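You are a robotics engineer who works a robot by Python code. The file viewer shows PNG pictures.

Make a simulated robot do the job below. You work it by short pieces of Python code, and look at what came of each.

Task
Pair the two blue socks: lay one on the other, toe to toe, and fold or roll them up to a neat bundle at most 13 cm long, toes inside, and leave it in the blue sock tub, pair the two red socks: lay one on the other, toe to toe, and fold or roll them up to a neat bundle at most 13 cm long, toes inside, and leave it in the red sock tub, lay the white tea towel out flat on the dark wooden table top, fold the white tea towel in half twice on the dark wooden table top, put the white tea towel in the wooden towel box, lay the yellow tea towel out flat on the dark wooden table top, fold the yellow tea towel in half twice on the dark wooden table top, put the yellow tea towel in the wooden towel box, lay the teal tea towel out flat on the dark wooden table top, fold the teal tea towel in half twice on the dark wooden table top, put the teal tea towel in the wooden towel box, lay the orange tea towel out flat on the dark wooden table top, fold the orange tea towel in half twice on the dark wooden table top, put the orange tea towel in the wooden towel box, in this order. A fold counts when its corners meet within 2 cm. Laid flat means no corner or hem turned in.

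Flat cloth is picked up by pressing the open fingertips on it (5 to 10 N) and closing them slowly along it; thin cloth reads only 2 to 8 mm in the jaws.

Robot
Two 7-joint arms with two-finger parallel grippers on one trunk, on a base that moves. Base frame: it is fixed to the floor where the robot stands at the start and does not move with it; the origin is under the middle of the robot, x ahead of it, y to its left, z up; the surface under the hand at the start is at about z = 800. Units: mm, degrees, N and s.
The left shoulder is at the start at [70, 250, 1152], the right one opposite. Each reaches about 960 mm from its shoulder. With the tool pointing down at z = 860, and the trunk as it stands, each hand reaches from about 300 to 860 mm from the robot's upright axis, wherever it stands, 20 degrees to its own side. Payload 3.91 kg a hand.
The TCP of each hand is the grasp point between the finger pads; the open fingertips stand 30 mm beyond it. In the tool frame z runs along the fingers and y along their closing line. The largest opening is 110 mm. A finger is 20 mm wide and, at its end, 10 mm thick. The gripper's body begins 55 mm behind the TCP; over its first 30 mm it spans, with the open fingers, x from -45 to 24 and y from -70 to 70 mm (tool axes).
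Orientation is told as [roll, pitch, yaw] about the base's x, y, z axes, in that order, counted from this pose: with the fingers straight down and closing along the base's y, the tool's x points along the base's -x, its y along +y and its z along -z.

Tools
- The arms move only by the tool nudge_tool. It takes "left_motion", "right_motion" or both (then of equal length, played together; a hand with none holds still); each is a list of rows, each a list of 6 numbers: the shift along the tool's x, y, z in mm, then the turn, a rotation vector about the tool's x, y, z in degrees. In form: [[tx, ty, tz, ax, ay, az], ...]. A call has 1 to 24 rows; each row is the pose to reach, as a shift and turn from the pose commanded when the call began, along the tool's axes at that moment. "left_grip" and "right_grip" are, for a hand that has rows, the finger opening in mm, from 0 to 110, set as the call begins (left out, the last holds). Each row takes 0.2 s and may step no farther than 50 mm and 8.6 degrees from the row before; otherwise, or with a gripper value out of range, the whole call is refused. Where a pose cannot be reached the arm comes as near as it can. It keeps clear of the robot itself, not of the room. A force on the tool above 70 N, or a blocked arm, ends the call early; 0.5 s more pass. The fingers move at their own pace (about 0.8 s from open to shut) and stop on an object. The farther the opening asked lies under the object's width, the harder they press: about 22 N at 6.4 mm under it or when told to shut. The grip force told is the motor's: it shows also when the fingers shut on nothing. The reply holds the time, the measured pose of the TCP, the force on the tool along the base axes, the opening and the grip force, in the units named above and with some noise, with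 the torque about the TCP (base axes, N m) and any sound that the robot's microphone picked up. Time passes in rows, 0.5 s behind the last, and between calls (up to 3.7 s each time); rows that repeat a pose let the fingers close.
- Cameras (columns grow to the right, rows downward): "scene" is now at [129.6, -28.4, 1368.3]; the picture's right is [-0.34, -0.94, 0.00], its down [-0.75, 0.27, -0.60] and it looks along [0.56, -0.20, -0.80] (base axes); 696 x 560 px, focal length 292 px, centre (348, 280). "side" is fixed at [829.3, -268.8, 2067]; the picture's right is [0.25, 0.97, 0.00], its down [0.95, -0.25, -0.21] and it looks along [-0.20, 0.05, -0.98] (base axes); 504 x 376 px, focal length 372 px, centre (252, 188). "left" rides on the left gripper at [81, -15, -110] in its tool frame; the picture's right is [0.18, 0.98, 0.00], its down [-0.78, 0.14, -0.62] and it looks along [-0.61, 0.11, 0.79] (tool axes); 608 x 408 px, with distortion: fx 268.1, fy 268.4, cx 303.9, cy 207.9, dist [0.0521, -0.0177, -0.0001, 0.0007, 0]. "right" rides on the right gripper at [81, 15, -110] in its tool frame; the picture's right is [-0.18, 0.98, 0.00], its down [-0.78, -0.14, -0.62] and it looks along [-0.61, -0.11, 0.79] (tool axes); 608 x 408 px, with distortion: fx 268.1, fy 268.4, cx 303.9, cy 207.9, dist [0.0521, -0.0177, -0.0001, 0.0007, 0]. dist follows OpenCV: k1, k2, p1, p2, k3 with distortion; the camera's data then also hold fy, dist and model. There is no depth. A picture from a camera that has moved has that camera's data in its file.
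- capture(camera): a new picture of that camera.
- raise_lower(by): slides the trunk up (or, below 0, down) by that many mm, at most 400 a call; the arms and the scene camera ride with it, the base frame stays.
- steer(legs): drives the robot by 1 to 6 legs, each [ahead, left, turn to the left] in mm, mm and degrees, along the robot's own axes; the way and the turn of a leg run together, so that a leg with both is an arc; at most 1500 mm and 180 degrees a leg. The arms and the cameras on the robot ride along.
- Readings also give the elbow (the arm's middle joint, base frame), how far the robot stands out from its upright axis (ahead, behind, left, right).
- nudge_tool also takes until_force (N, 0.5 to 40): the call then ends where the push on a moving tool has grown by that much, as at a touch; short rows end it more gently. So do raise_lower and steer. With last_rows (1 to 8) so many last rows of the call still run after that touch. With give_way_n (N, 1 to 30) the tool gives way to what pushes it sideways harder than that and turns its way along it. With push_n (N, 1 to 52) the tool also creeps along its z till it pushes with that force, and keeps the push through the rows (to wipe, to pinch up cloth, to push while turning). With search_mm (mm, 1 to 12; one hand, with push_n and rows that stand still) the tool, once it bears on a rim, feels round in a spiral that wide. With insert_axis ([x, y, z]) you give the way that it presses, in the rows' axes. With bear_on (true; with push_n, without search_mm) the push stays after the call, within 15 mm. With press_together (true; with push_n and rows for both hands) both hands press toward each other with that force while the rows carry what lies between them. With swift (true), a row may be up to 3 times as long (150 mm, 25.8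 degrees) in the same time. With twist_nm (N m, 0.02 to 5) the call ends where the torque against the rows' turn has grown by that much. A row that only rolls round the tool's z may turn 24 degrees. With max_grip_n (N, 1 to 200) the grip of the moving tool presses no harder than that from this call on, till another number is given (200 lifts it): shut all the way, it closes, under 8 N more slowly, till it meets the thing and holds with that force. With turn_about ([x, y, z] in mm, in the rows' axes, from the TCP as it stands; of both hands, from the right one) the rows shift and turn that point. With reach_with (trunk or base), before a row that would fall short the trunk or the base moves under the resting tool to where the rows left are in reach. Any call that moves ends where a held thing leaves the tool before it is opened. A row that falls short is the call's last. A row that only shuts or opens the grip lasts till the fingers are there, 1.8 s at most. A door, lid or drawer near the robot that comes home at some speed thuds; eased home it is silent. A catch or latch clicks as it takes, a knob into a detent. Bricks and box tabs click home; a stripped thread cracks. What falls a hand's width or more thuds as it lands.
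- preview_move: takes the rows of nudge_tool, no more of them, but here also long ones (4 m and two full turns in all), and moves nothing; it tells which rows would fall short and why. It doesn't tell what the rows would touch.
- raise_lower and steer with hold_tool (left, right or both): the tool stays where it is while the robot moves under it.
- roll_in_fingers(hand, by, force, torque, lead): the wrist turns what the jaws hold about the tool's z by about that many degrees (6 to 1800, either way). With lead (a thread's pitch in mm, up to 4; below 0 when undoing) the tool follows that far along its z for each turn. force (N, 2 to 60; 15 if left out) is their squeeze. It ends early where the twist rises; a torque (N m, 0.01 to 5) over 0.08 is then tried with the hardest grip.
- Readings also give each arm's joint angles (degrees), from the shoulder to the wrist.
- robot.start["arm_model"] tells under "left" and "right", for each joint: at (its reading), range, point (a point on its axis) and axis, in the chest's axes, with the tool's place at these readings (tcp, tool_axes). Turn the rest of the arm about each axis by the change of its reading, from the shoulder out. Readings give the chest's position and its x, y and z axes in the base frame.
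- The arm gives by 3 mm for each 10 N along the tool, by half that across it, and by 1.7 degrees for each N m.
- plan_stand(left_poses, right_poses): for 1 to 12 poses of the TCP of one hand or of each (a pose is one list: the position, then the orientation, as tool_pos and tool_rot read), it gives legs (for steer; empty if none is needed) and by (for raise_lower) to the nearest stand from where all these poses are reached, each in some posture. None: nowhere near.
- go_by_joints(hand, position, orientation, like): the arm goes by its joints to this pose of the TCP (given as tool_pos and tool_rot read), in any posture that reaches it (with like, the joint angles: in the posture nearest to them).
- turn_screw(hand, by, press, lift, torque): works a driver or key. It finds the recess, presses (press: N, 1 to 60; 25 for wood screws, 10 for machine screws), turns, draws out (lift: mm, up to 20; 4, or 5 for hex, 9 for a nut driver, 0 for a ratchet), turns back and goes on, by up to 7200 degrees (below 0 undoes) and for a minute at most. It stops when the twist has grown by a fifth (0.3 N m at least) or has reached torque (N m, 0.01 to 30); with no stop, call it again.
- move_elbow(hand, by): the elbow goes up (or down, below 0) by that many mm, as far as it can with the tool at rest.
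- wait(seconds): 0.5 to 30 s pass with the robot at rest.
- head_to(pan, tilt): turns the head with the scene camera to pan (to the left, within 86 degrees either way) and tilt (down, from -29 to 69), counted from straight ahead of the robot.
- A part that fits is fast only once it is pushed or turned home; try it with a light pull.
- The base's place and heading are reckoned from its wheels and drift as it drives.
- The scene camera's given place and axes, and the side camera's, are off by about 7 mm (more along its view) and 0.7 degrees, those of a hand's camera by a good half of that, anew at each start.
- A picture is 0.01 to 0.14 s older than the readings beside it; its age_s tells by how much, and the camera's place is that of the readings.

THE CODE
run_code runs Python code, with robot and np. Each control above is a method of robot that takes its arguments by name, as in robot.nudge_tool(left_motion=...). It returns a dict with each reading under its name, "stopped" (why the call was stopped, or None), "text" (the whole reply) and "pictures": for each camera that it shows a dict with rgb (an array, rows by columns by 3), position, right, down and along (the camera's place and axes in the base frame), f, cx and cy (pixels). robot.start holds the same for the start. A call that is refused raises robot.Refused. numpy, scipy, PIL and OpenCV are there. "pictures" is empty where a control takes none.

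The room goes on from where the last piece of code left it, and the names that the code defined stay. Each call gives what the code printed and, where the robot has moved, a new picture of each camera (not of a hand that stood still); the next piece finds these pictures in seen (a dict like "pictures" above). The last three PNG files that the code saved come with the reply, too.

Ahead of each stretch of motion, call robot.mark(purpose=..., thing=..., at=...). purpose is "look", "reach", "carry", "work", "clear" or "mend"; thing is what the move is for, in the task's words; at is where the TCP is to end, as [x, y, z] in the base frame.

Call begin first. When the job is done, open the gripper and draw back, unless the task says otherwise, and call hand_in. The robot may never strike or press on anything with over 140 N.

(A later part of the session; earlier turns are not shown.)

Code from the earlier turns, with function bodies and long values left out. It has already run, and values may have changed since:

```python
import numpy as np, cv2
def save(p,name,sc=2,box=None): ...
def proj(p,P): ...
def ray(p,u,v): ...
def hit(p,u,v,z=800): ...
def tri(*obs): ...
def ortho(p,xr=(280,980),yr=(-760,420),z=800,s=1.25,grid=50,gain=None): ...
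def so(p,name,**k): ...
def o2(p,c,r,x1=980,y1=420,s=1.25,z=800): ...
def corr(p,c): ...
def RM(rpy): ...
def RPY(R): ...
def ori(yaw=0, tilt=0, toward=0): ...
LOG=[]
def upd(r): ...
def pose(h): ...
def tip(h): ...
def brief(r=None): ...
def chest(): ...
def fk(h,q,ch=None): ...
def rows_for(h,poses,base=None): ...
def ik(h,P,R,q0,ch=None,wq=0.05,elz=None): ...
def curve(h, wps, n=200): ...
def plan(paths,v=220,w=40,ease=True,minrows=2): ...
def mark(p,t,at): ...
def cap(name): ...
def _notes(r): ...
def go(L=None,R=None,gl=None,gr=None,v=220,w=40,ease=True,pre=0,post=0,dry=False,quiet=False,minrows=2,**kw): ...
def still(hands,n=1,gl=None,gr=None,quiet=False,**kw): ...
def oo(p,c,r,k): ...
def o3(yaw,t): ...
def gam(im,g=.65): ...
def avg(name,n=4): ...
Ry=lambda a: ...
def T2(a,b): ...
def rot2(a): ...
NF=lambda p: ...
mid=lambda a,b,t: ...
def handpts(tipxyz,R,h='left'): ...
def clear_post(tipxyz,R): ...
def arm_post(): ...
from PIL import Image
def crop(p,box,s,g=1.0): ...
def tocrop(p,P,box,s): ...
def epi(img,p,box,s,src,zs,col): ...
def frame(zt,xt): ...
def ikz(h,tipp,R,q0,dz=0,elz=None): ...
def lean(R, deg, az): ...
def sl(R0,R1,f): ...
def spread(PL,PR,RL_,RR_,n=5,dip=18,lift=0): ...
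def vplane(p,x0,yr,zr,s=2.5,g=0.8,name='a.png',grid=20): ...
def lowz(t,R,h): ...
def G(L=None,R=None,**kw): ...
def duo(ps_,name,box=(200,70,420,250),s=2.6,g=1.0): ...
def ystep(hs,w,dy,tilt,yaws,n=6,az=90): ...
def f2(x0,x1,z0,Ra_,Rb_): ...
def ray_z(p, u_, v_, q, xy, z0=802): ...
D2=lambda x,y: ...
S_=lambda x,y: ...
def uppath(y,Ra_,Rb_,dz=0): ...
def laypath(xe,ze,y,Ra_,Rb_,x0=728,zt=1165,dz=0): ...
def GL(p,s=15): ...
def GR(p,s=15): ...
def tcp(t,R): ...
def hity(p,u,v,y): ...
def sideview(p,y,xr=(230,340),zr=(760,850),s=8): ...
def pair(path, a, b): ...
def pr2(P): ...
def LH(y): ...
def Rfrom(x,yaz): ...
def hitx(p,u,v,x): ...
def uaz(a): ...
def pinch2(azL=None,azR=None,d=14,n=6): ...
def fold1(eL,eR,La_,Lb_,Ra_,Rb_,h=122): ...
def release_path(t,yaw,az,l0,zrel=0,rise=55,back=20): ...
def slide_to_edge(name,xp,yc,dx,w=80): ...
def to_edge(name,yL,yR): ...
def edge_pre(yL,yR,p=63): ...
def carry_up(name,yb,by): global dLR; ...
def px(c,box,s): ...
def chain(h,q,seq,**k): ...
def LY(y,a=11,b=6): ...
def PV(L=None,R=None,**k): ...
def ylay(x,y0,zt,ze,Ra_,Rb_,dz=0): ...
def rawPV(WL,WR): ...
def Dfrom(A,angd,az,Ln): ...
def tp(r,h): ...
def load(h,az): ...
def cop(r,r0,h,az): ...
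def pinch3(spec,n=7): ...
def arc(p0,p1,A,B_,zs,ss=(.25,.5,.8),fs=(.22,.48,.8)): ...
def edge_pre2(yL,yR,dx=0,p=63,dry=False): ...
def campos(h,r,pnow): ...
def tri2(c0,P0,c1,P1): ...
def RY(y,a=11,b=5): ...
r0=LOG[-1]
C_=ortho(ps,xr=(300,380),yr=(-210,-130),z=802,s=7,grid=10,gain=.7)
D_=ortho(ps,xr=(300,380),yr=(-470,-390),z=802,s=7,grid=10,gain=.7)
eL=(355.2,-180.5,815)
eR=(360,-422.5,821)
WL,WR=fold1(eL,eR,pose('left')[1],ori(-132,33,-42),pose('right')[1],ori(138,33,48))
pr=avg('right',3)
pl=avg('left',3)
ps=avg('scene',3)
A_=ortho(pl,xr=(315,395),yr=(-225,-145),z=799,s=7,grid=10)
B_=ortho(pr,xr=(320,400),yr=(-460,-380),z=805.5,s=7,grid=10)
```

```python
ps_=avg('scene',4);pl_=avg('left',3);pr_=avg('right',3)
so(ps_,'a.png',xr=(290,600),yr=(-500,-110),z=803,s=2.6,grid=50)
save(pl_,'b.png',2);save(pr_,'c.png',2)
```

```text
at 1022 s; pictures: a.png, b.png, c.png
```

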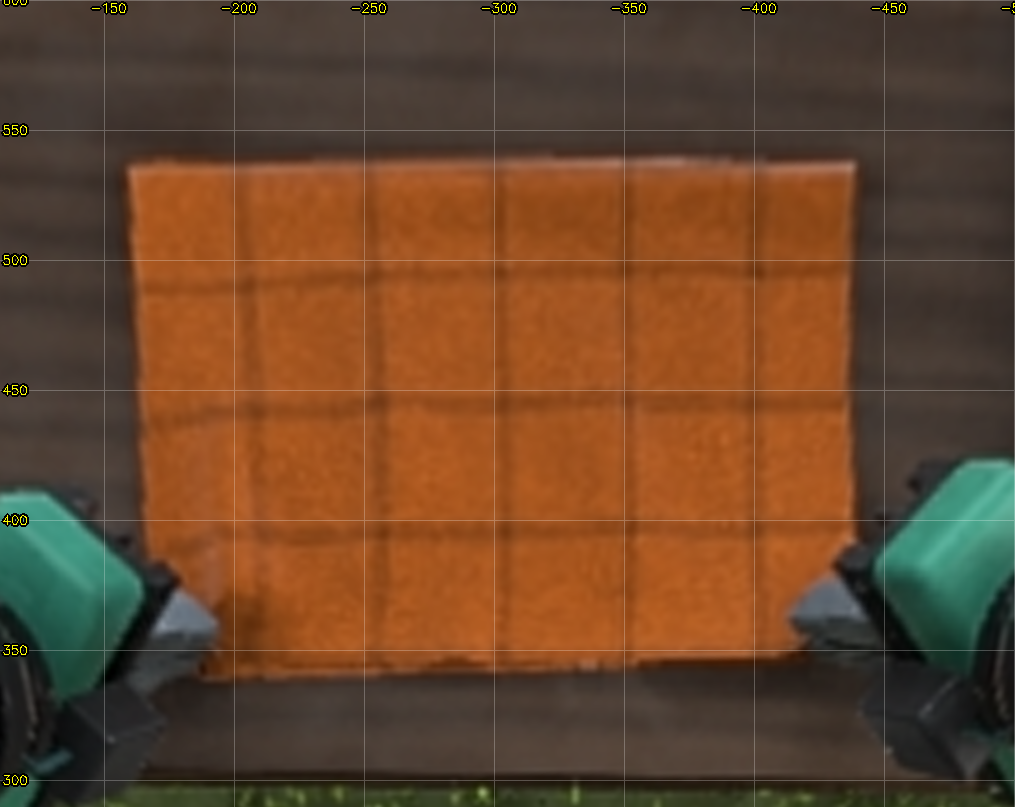

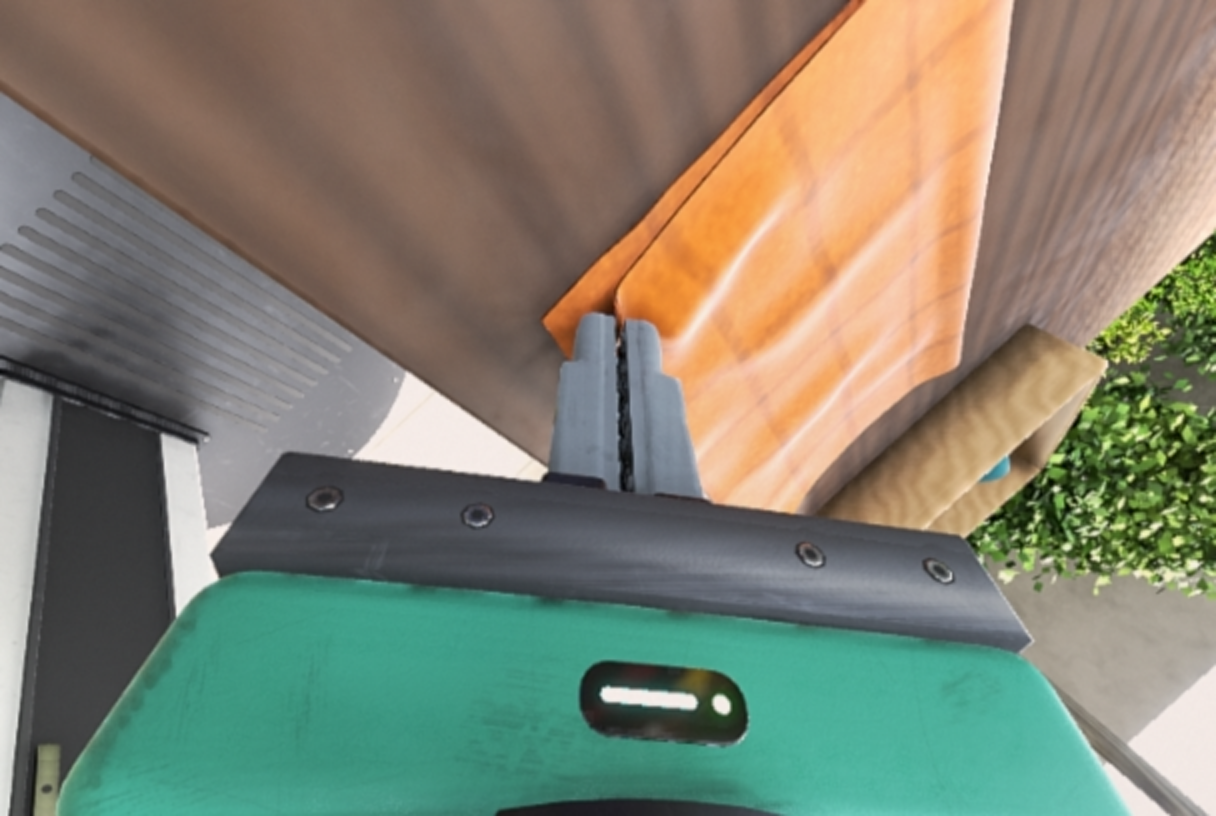

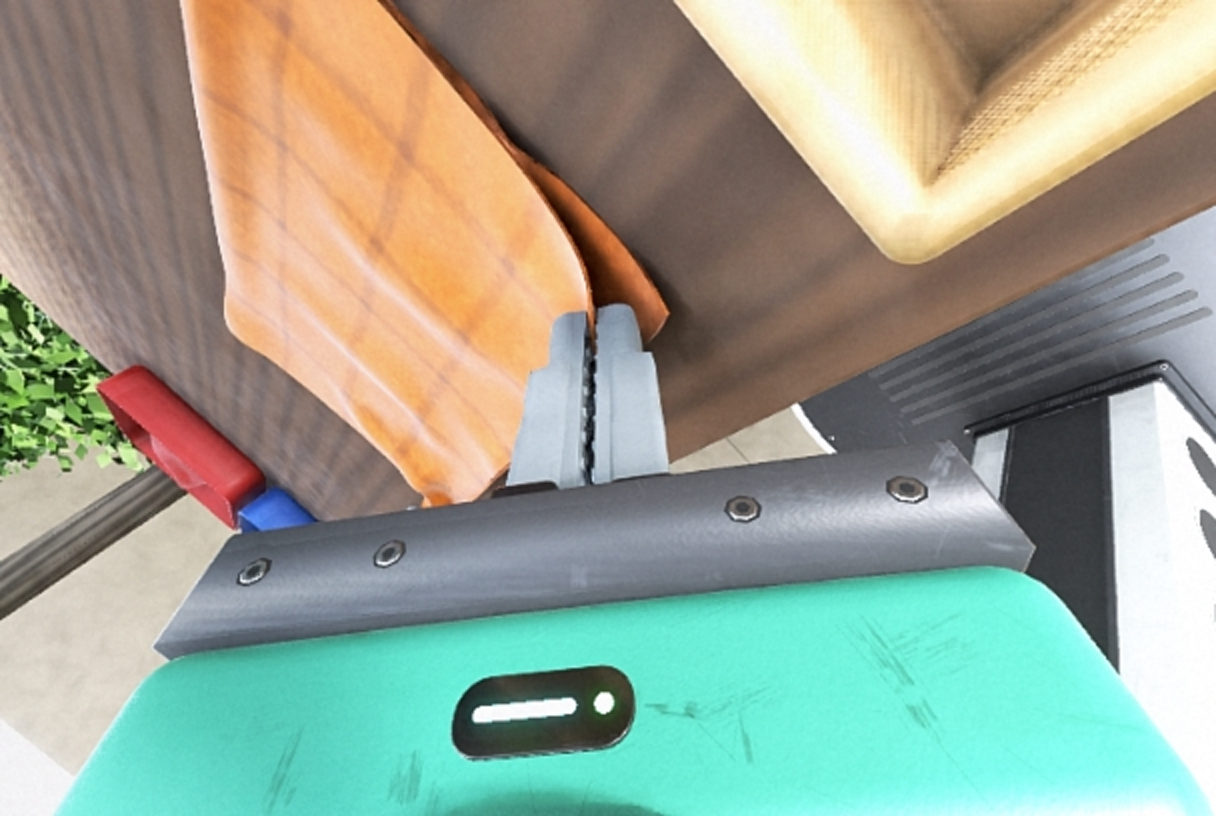

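```python
tl,tr=tip('left'),tip('right')
WL=release_path(tl,-132,-42,33);WR=release_path(tr,138,48,33)
print(PV(L=WL,R=WR,v=90,w=25))
mark('clear','orange tea towel',WL[-1][0])
G(L=WL,R=WR,gl=24,gr=24,v=90,w=25,max_grip_n=200)
ps_=avg('scene',4);pl_=avg('left',3);pr_=avg('right',3)
so(ps_,'a.png',xr=(290,600),yr=(-500,-110),z=803,s=2.6,grid=50)
save(pl_,'b.png',2);save(pr_,'c.png',2)
```

```text
every row is in reach
t 1025.8 stopped None
  left tcp [ 354.8 -164.2  897.8] tip [ 354.7 -164.1  867.8] rot [  -0.3    0.  -131.9] F [0.3 0.3 0.3] w 23.7 g 0.1 
      q [  89.    36.2 -121.1  133.6   66.4  -68.5  -30.1] el [ 403.9  171.9 1234. ]
  right tcp [ 361.4 -441.7  903.9] tip [ 361.7 -441.6  873.9] rot [ -0.5   0.3 138.1] F [ 0.   0.3 -0.8] w 23.9 g 0.0 
      q [ 51.8  43.2 -80.1 134.1  57.8 -96.2 -51.2] el [ 319.9 -810.  1064.1]
at 1026 s; pictures: scene, right, left, side, a.png, b.png, c.png
```

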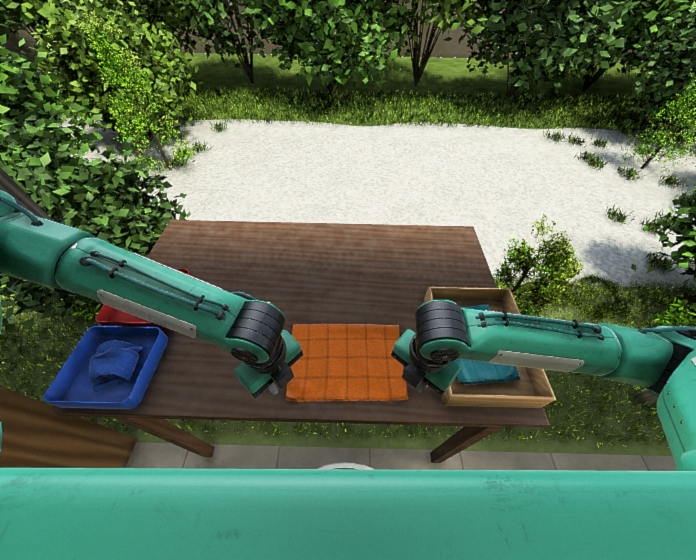

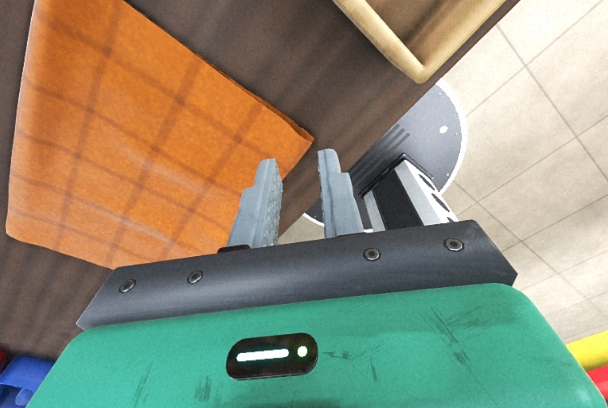

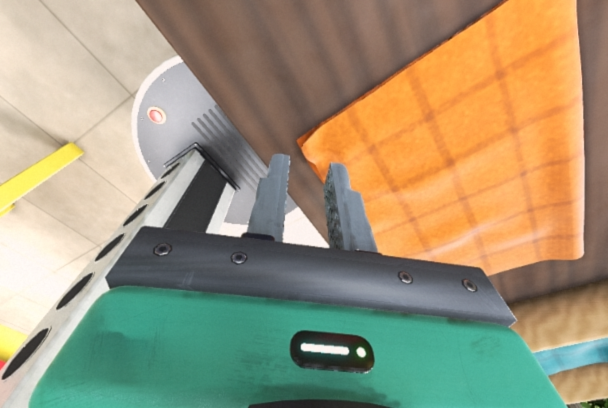

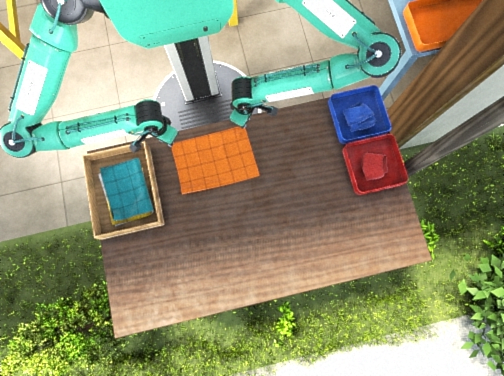

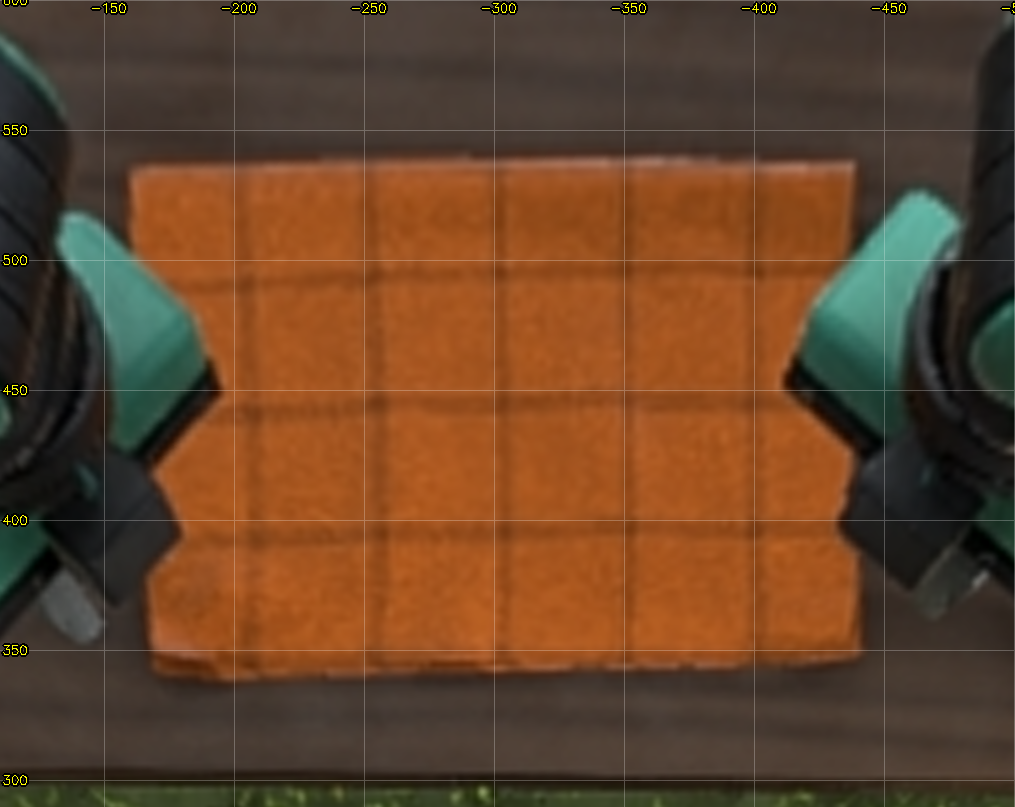

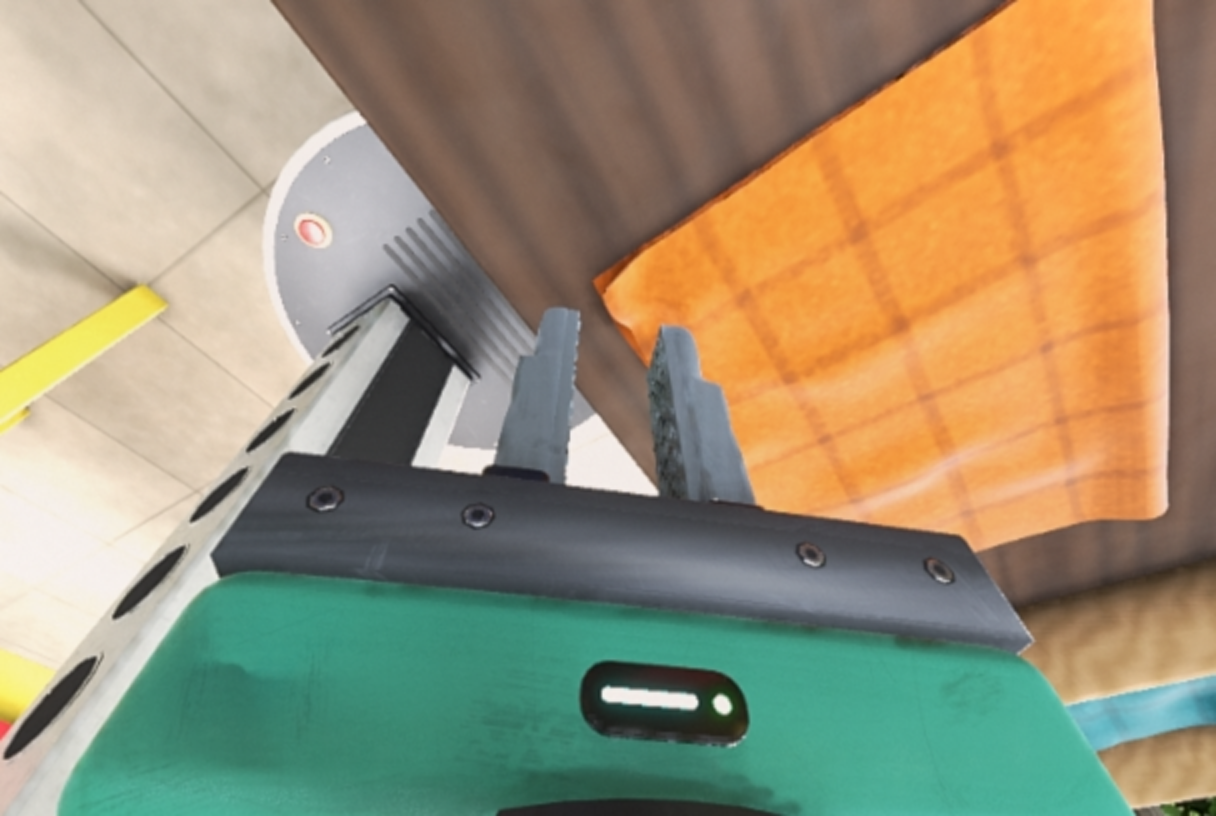

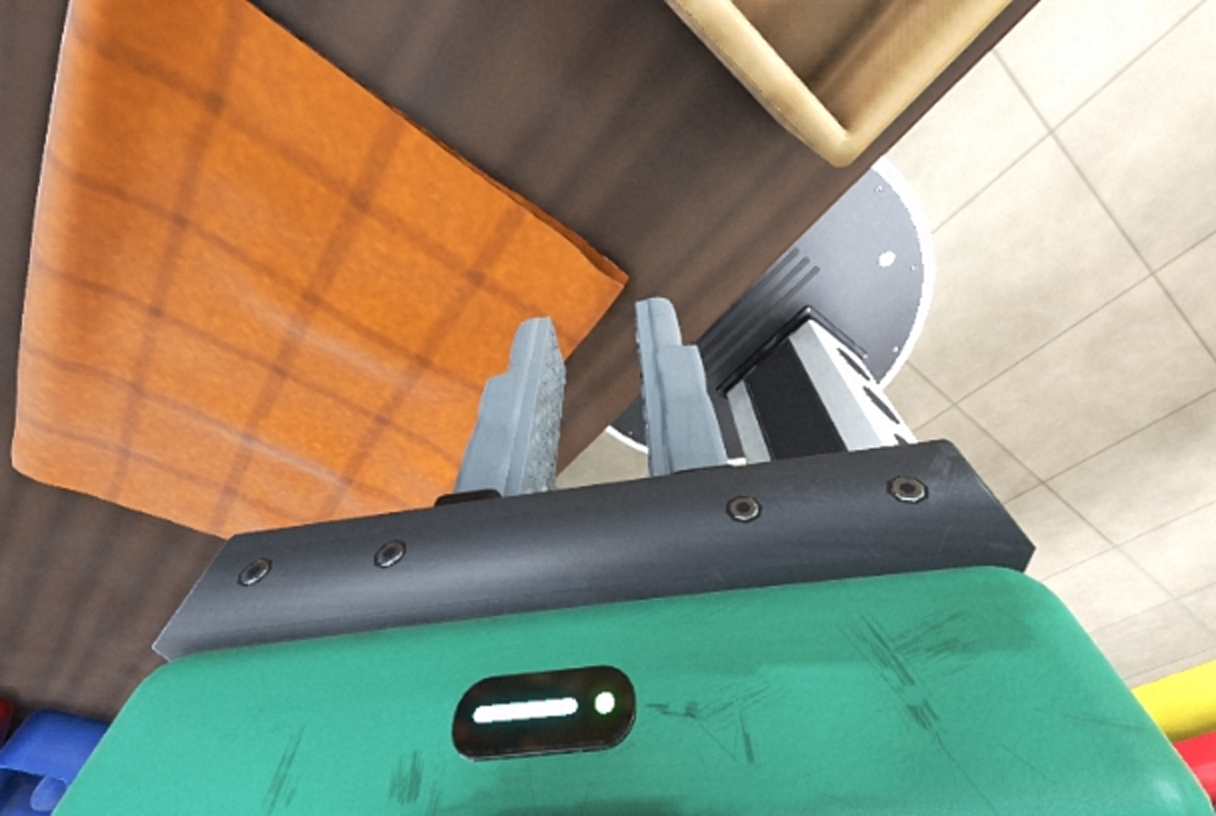

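```python
pl_=avg('left',8);pr_=avg('right',8);ps_=avg('scene',8)
A=crop(pl_,(280,105,350,175),12,1.3);B=crop(pr_,(260,105,330,175),12,0.9)
Image.fromarray(np.hstack([A,B])).save('a.png')
A=crop(ps_,(275,380,315,410),20,1.0);B=crop(ps_,(380,380,420,410),20,1.0)
Image.fromarray(np.hstack([A,B])).save('b.png')
A=ortho(pl_,xr=(320,400),yr=(-225,-145),z=800,s=10,grid=10);B=ortho(pr_,xr=(320,400),yr=(-465,-385),z=807,s=10,grid=10)
Image.fromarray(np.hstack([A,B])).save('c.png')
```

```text
at 1026 s; pictures: a.png, b.png, c.png
```

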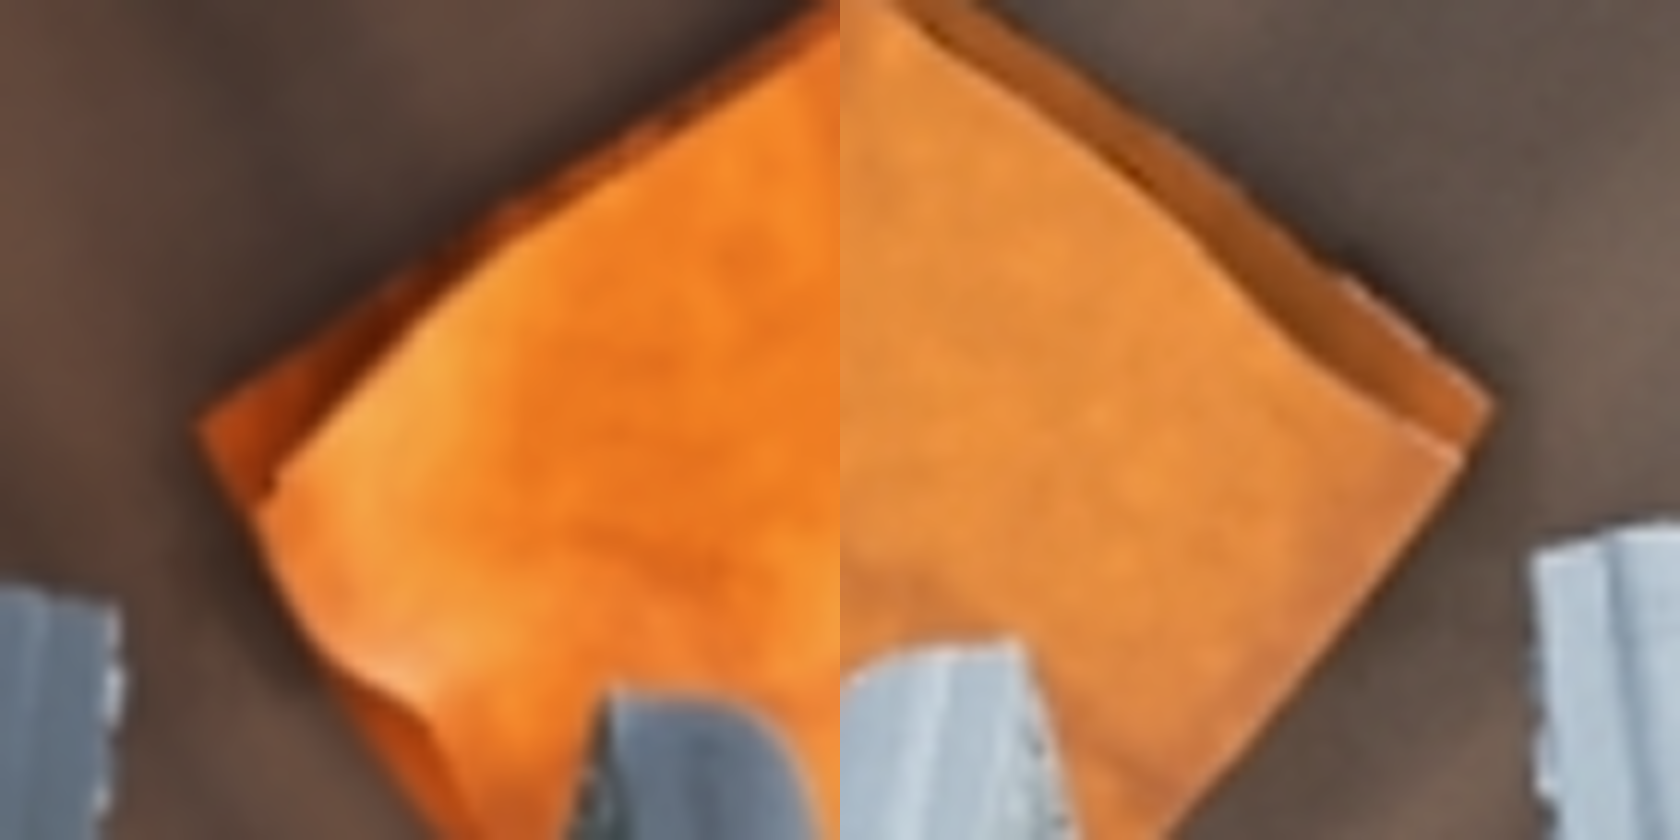

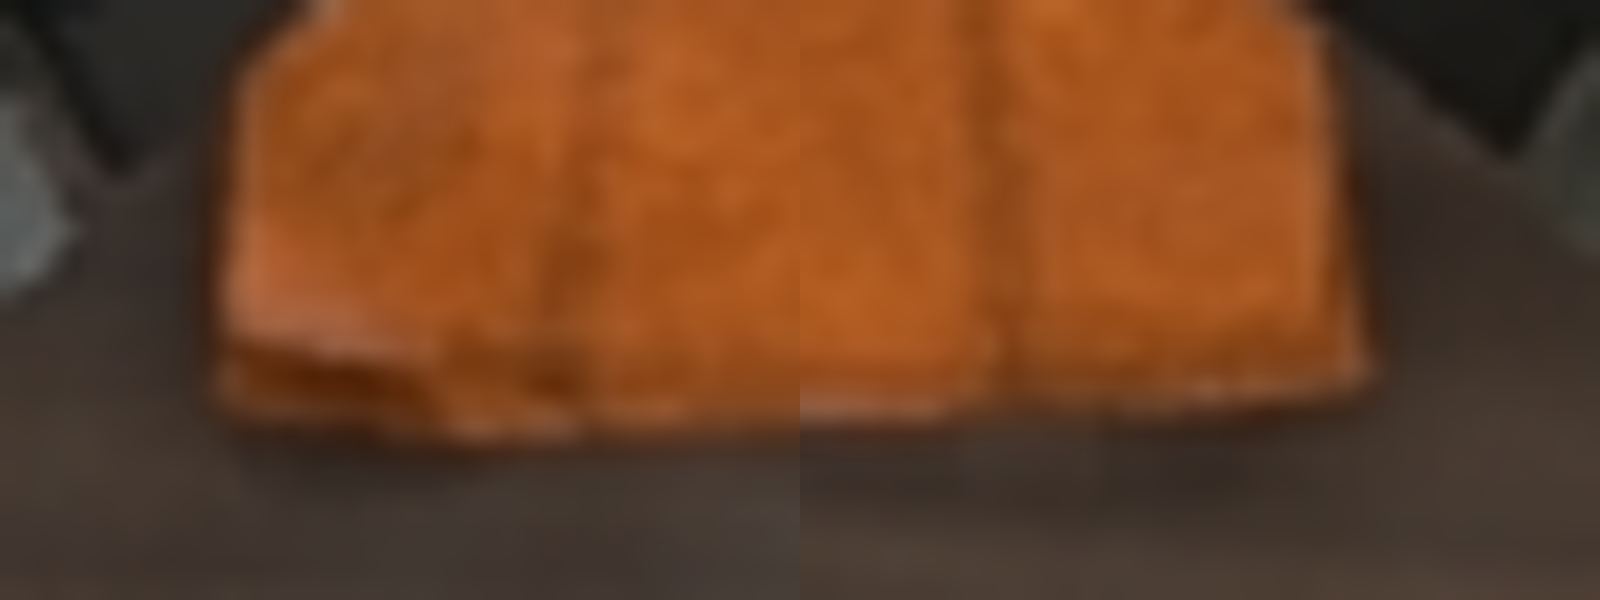

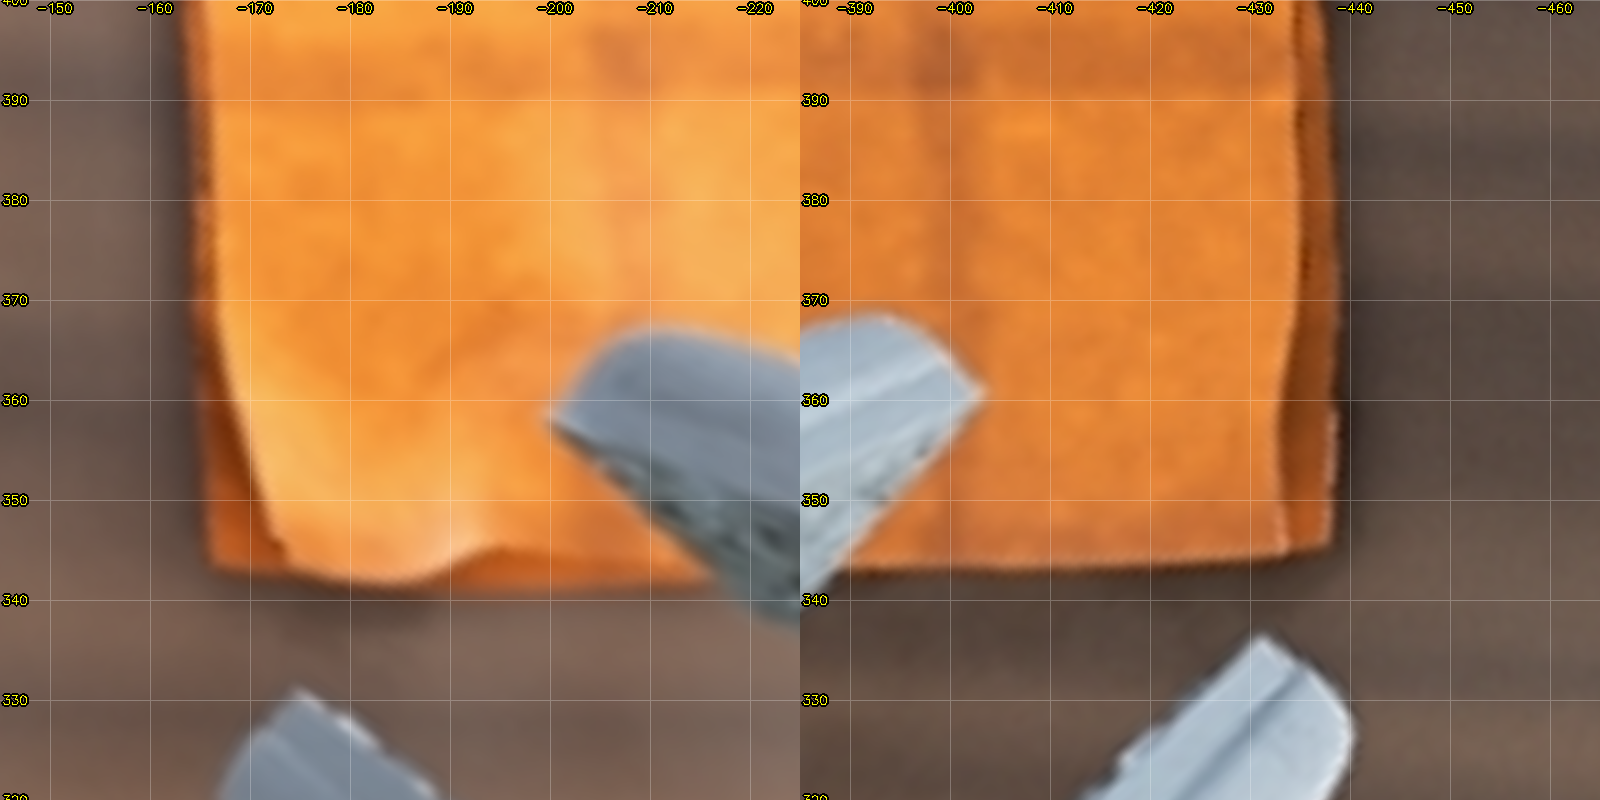

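```python
RLg=ori(-45,3.6,45);RRg=ori(224,3,134)
tl,tr=tip('left'),tip('right')
WL=[((352,-250,868),sl(pose('left')[1],RLg,.45)),((351,-385,852),sl(pose('left')[1],RLg,.92)),((352,-429,826),RLg)]
WR=[((440,-440,872),sl(pose('right')[1],RRg,.45)),((515,-434,856),sl(pose('right')[1],RRg,.92)),((527,-431,838),RRg)]
print(PV(L=WL,R=WR,v=170,w=42))
A=ortho(pr_,xr=(480,560),yr=(-465,-385),z=812,s=10,grid=10)
Image.fromarray(A).save('a.png')
# look back at the readings of earlier second folds
for i,r in enumerate(LOG):
    try:
        a=r['left_tool_rot'];b=r['right_tool_rot']
        if abs(a[2]+45)<14 and abs((b[2]%360)-224)<14: print(i,round(r['time'],1) if 'time' in r else '',np.round(tp(r,'left'),1),np.round(a,1),r['left_gripper_width'],np.round(r['left_wrist_force'],1),'|',np.round(tp(r,'right'),1),np.round(b,1),r['right_gripper_width'],np.round(r['right_wrist_force'],1))
    except Exception as e: pass
```

```text
every row is in reach
317 744.7 [ 323.1 -325.7  839.3] [  3.8   0.3 -47.8] 31.7 [0.2 0.  0.1] | [ 503.6 -342.3  852.1] [  -3.     0.  -137.7] 32.0 [-0.3  0.6 -0.6]
318 746.7 [ 324.8 -327.7  803.3] [  4.2   0.1 -47.8] 31.7 [0.2 0.1 0.1] | [ 496.1 -341.4  811.3] [  -3.     0.  -137.7] 32.0 [-0.4  0.4 -0.6]
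319 747.8 [ 324.7 -328.1  800.2] [  4.1   0.  -47.8] 31.2 [1.4 1.4 7.7] | [ 496.3 -341.2  805.5] [  -3.     0.  -138.1] 31.7 [-0.9 -2.6  8.8]
320 749.1 [ 332.6 -322.1  800.7] [  4.1  -0.3 -47.9] 2.1 [ 0.3 -1.7  7.4] | [ 488.  -333.5  806.6] [  -3.1   -0.1 -138.1] 2.6 [-1.1 -1.3  3.6]
at 1026 s; pictures: scene, side, a.png
```

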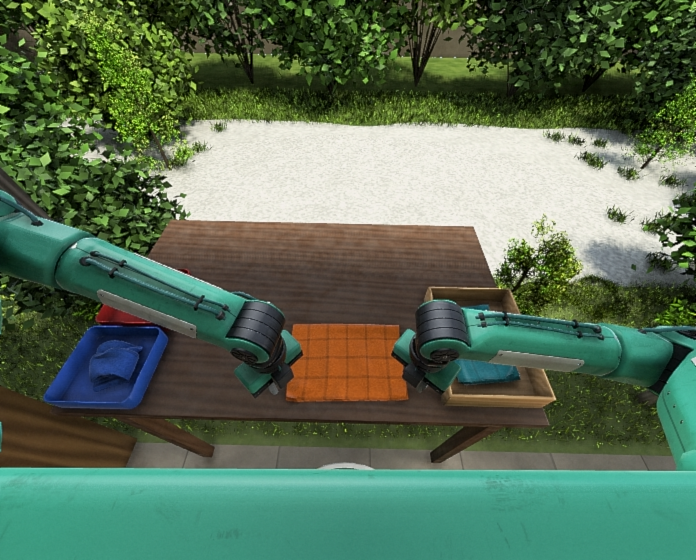

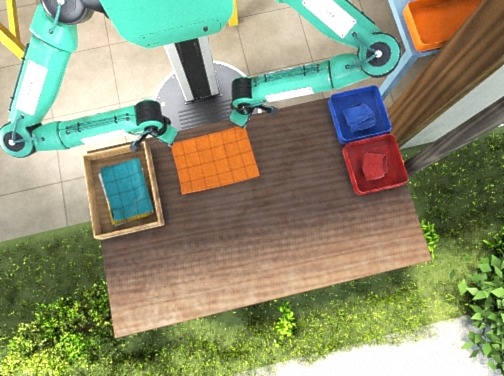

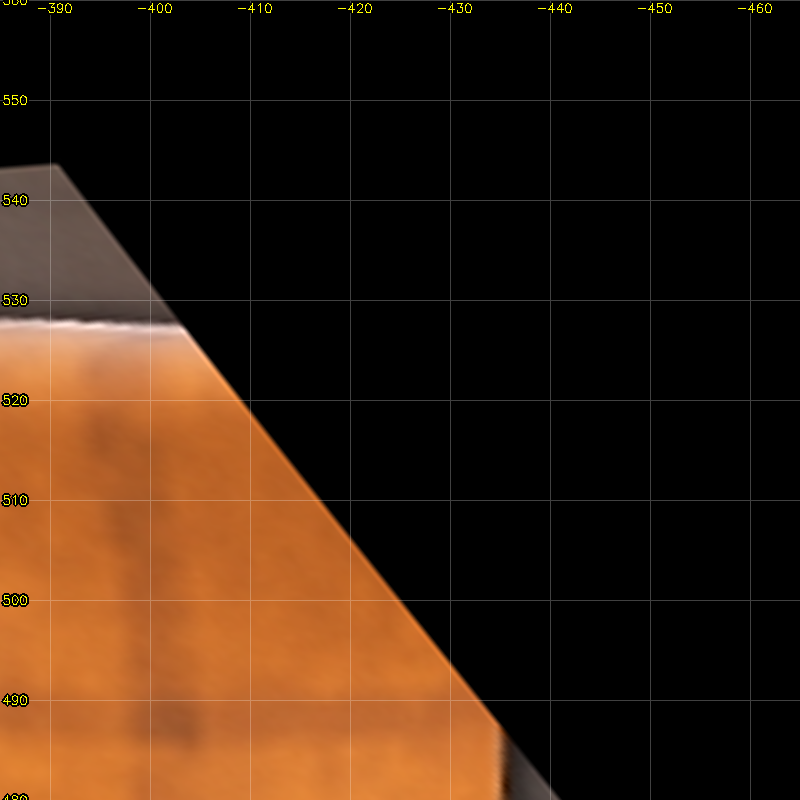

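```python
WL=[((352,-250,868),sl(pose('left')[1],RLg,.45)),((351,-385,852),sl(pose('left')[1],RLg,.92)),((352,-429,824),RLg)]
WR=[((440,-440,872),sl(pose('right')[1],RRg,.45)),((510,-432,858),sl(pose('right')[1],RRg,.92)),((521,-428,838),RRg)]
mark('reach','orange tea towel',(352,-429,800))
G(L=WL,R=WR,gl=32,gr=32,v=170,w=42)
pl_=avg('left',6);pr_=avg('right',6)
A=ortho(pl_,xr=(315,395),yr=(-465,-385),z=800,s=10,grid=10);B=ortho(pr_,xr=(480,560),yr=(-465,-385),z=808,s=10,grid=10)
Image.fromarray(np.hstack([A,B])).save('a.png')
A=crop(pl_,(230,90,400,230),5,1.2);B=crop(pr_,(220,90,390,230),5,1.0)
Image.fromarray(np.hstack([A,B])).save('b.png')
```

```text
t 1029.3 stopped None
  left tcp [ 351.2 -431.1  853.8] tip [ 352.6 -429.9  823.9] rot [  3.6  -0.3 -45. ] F [0.4 0.2 0.6] w 31.7 g 0.1 
      q [  69.1   -2.6 -104.7  103.1   64.3  -85.4   64.9] el [ 444.1  -87.1 1103.1]
  right tcp [ 521.1 -429.2  867.3] tip [ 519.9 -428.1  837.3] rot [  -3.1   -0.3 -136.1] F [ 0.1  0.2 -0.8] w 32.0 g 0.0 
      q [  64.8   36.5  -87.1  104.9   70.   -82.5 -154.7] el [ 380.  -772.1 1109. ]
at 1029 s; pictures: scene, right, left, side, a.png, b.png
```

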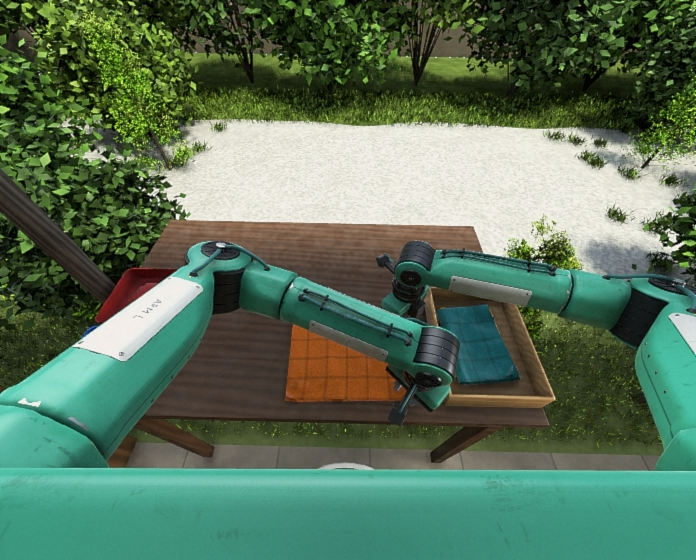

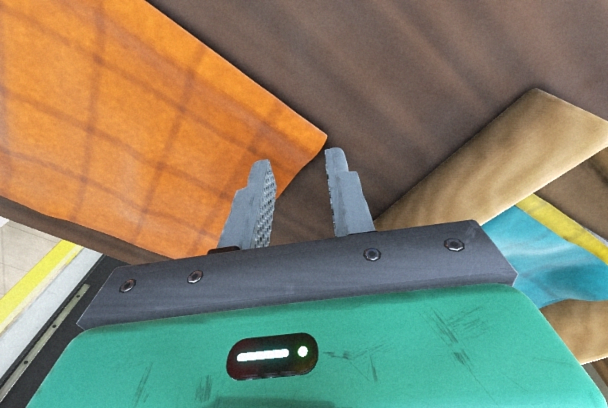

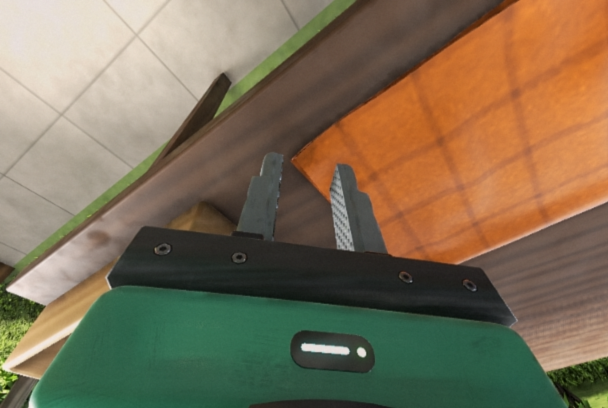

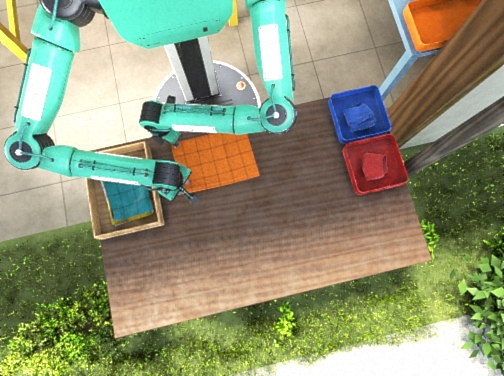

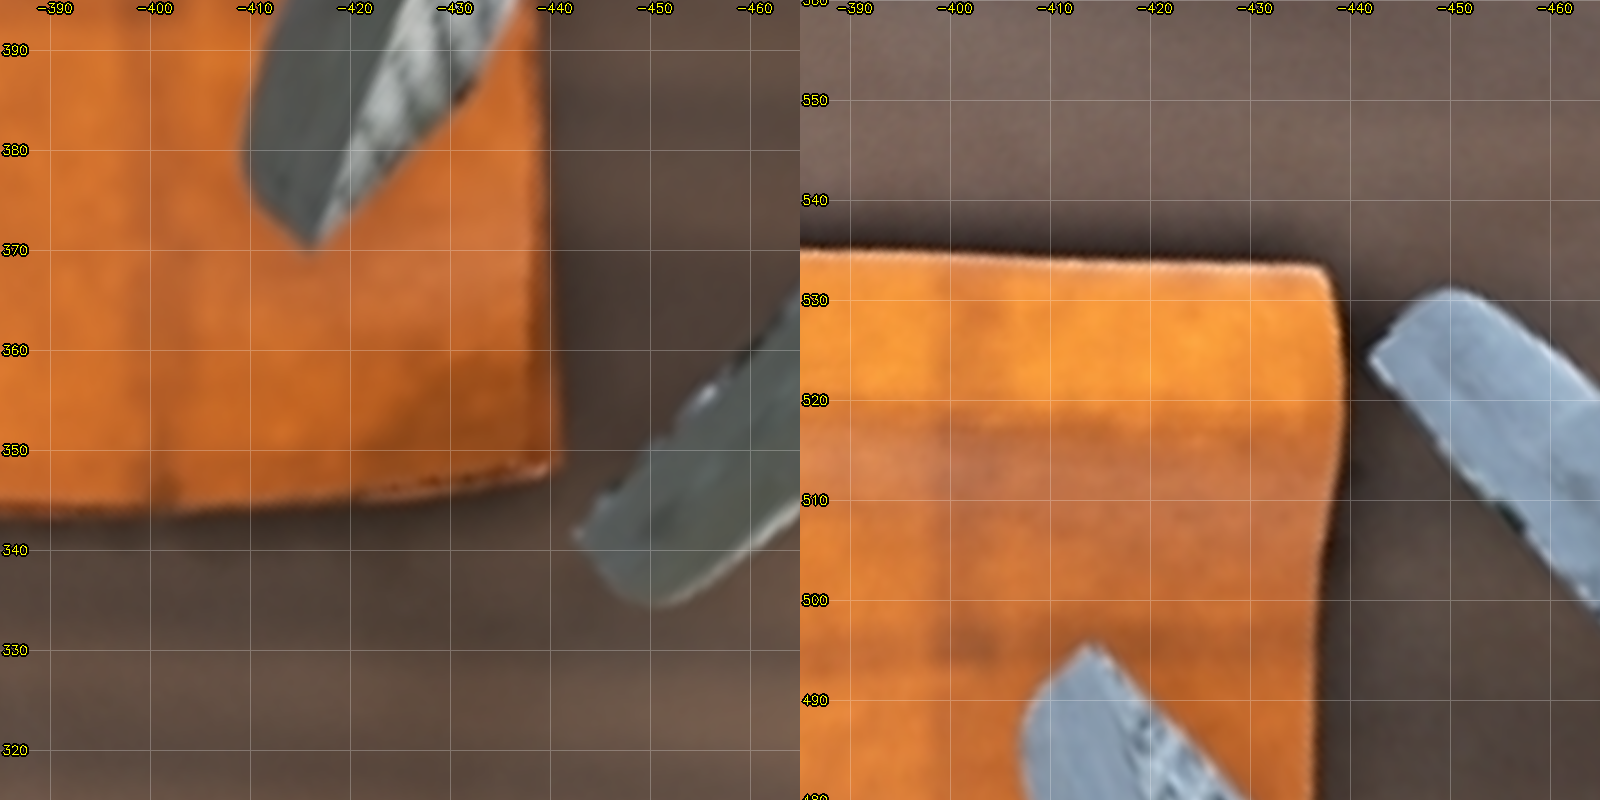

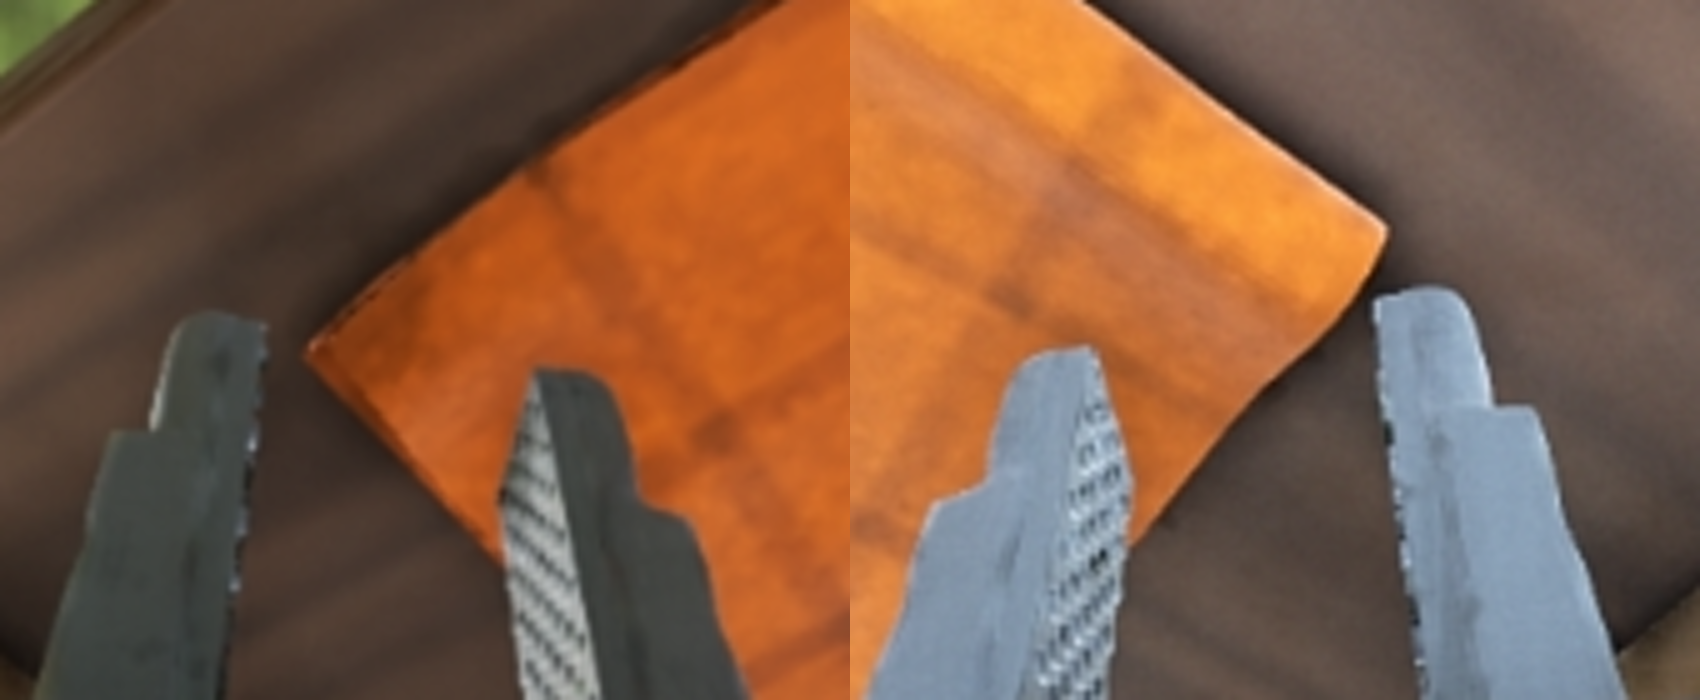

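```python
mark('reach','orange tea towel',(352.5,-430,800))
go(L=[((352.3,-430,802.5),RLg)],R=[((527.5,-429.3,824),RRg),((528,-429.5,812),RRg)],v=60,quiet=True)
r0=LOG[-1];brief()
still(['left','right'],3,push_n=6)
print(cop(LOG[-1],r0,'left',45));print(cop(LOG[-1],r0,'right',134))
pl_=avg('left',6);pr_=avg('right',6)
A=crop(pl_,(230,110,400,250),5,1.0);B=crop(pr_,(220,110,390,250),5,1.0)
Image.fromarray(np.hstack([A,B])).save('b.png')
```

```text
Traceback (most recent call last):
  File "code408", line 2, in <module>
    go(L=[((352.3,-430,802.5),RLg)],R=[((527.5,-429.3,824),RRg),((528,-429.5,812),RRg)],v=60,quiet=True)
    ~~^^^^^^^^^^^^^^^^^^^^^^^^^^^^^^^^^^^^^^^^^^^^^^^^^^^^^^^^^^^^^^^^^^^^^^^^^^^^^^^^^^^^^^^^^^^^^^^^^^
  File "code16", line 9, in go
    out=plan(paths,v,w,ease,minrows)
  File "code10", line 22, in plan
    Pp=PchipInterpolator(t,T)(u);RR=Slerp(t,Rot.from_matrix(Rs))(u).as_matrix()
       ~~~~~~~~~~~~~~~~~^^^^^
ValueError: The length of `y` along `axis`=0 doesn't match the length of `x`
at 1029 s; pictures: none, as the robot has not moved
```

```python
mark('reach','orange tea towel',(352.5,-430,800))
go(L=[((352.4,-430,813),RLg),((352.3,-430,802.5),RLg)],R=[((527,-429.2,825),RRg),((528,-429.5,812),RRg)],v=60,quiet=True)
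r0=LOG[-1];brief()
still(['left','right'],3,push_n=6)
print(cop(LOG[-1],r0,'left',45));print(cop(LOG[-1],r0,'right',134))
pl_=avg('left',6);pr_=avg('right',6)
A=crop(pl_,(230,110,400,250),5,1.0);B=crop(pr_,(220,110,390,250),5,1.0)
Image.fromarray(np.hstack([A,B])).save('b.png')
```

```text
t 1030.6 stopped None
  left tcp [ 351.  -431.   832.9] tip [ 352.4 -429.5  803. ] rot [  3.9   0.2 -45. ] F [0.4 0.1 0.5] w 31.7 g 0.0 
      q [  67.4   -3.  -106.2  101.1   62.9  -84.4   64.2] el [ 439.   -89.9 1092. ]
  right tcp [ 528.8 -429.7  842.4] tip [ 527.7 -428.6  812.4] rot [  -2.9    0.  -135.6] F [-0.1  0.2 -0.8] w 32.0 g 0.1 
      q [  63.2   35.6  -88.   101.8   68.2  -80.1 -156.7] el [ 378.8 -766.8 1099. ]
t 1031.5 stopped None
  left tcp [ 350.7 -432.   830.1] tip [ 352.  -430.6  800.2] rot [  3.7   0.1 -45. ] F [0.2 1.  7.6] w 31.5 g 0.0 
      q [  67.1   -2.9 -106.3  100.7   62.7  -83.9   63.9] el [ 438.   -90.  1089.9]
  right tcp [ 528.9 -429.4  836.4] tip [ 527.9 -428.4  806.4] rot [  -2.8    0.  -135.6] F [ 0.1 -0.5  2.1] w 31.7 g 0.1 
      q [  62.7   35.4  -88.2  101.2   67.7  -79.6 -156.9] el [ 378.1 -765.  1096.1]
lean 3.7 w 31.5 z 800.2 Fz 7.1 Fu 0.5 cop -12.0
lean 2.8 w 31.7 z 806.4 Fz 2.9 Fu -0.6 cop 29.2
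at 1032 s; pictures: scene, right, left, side, b.png
```

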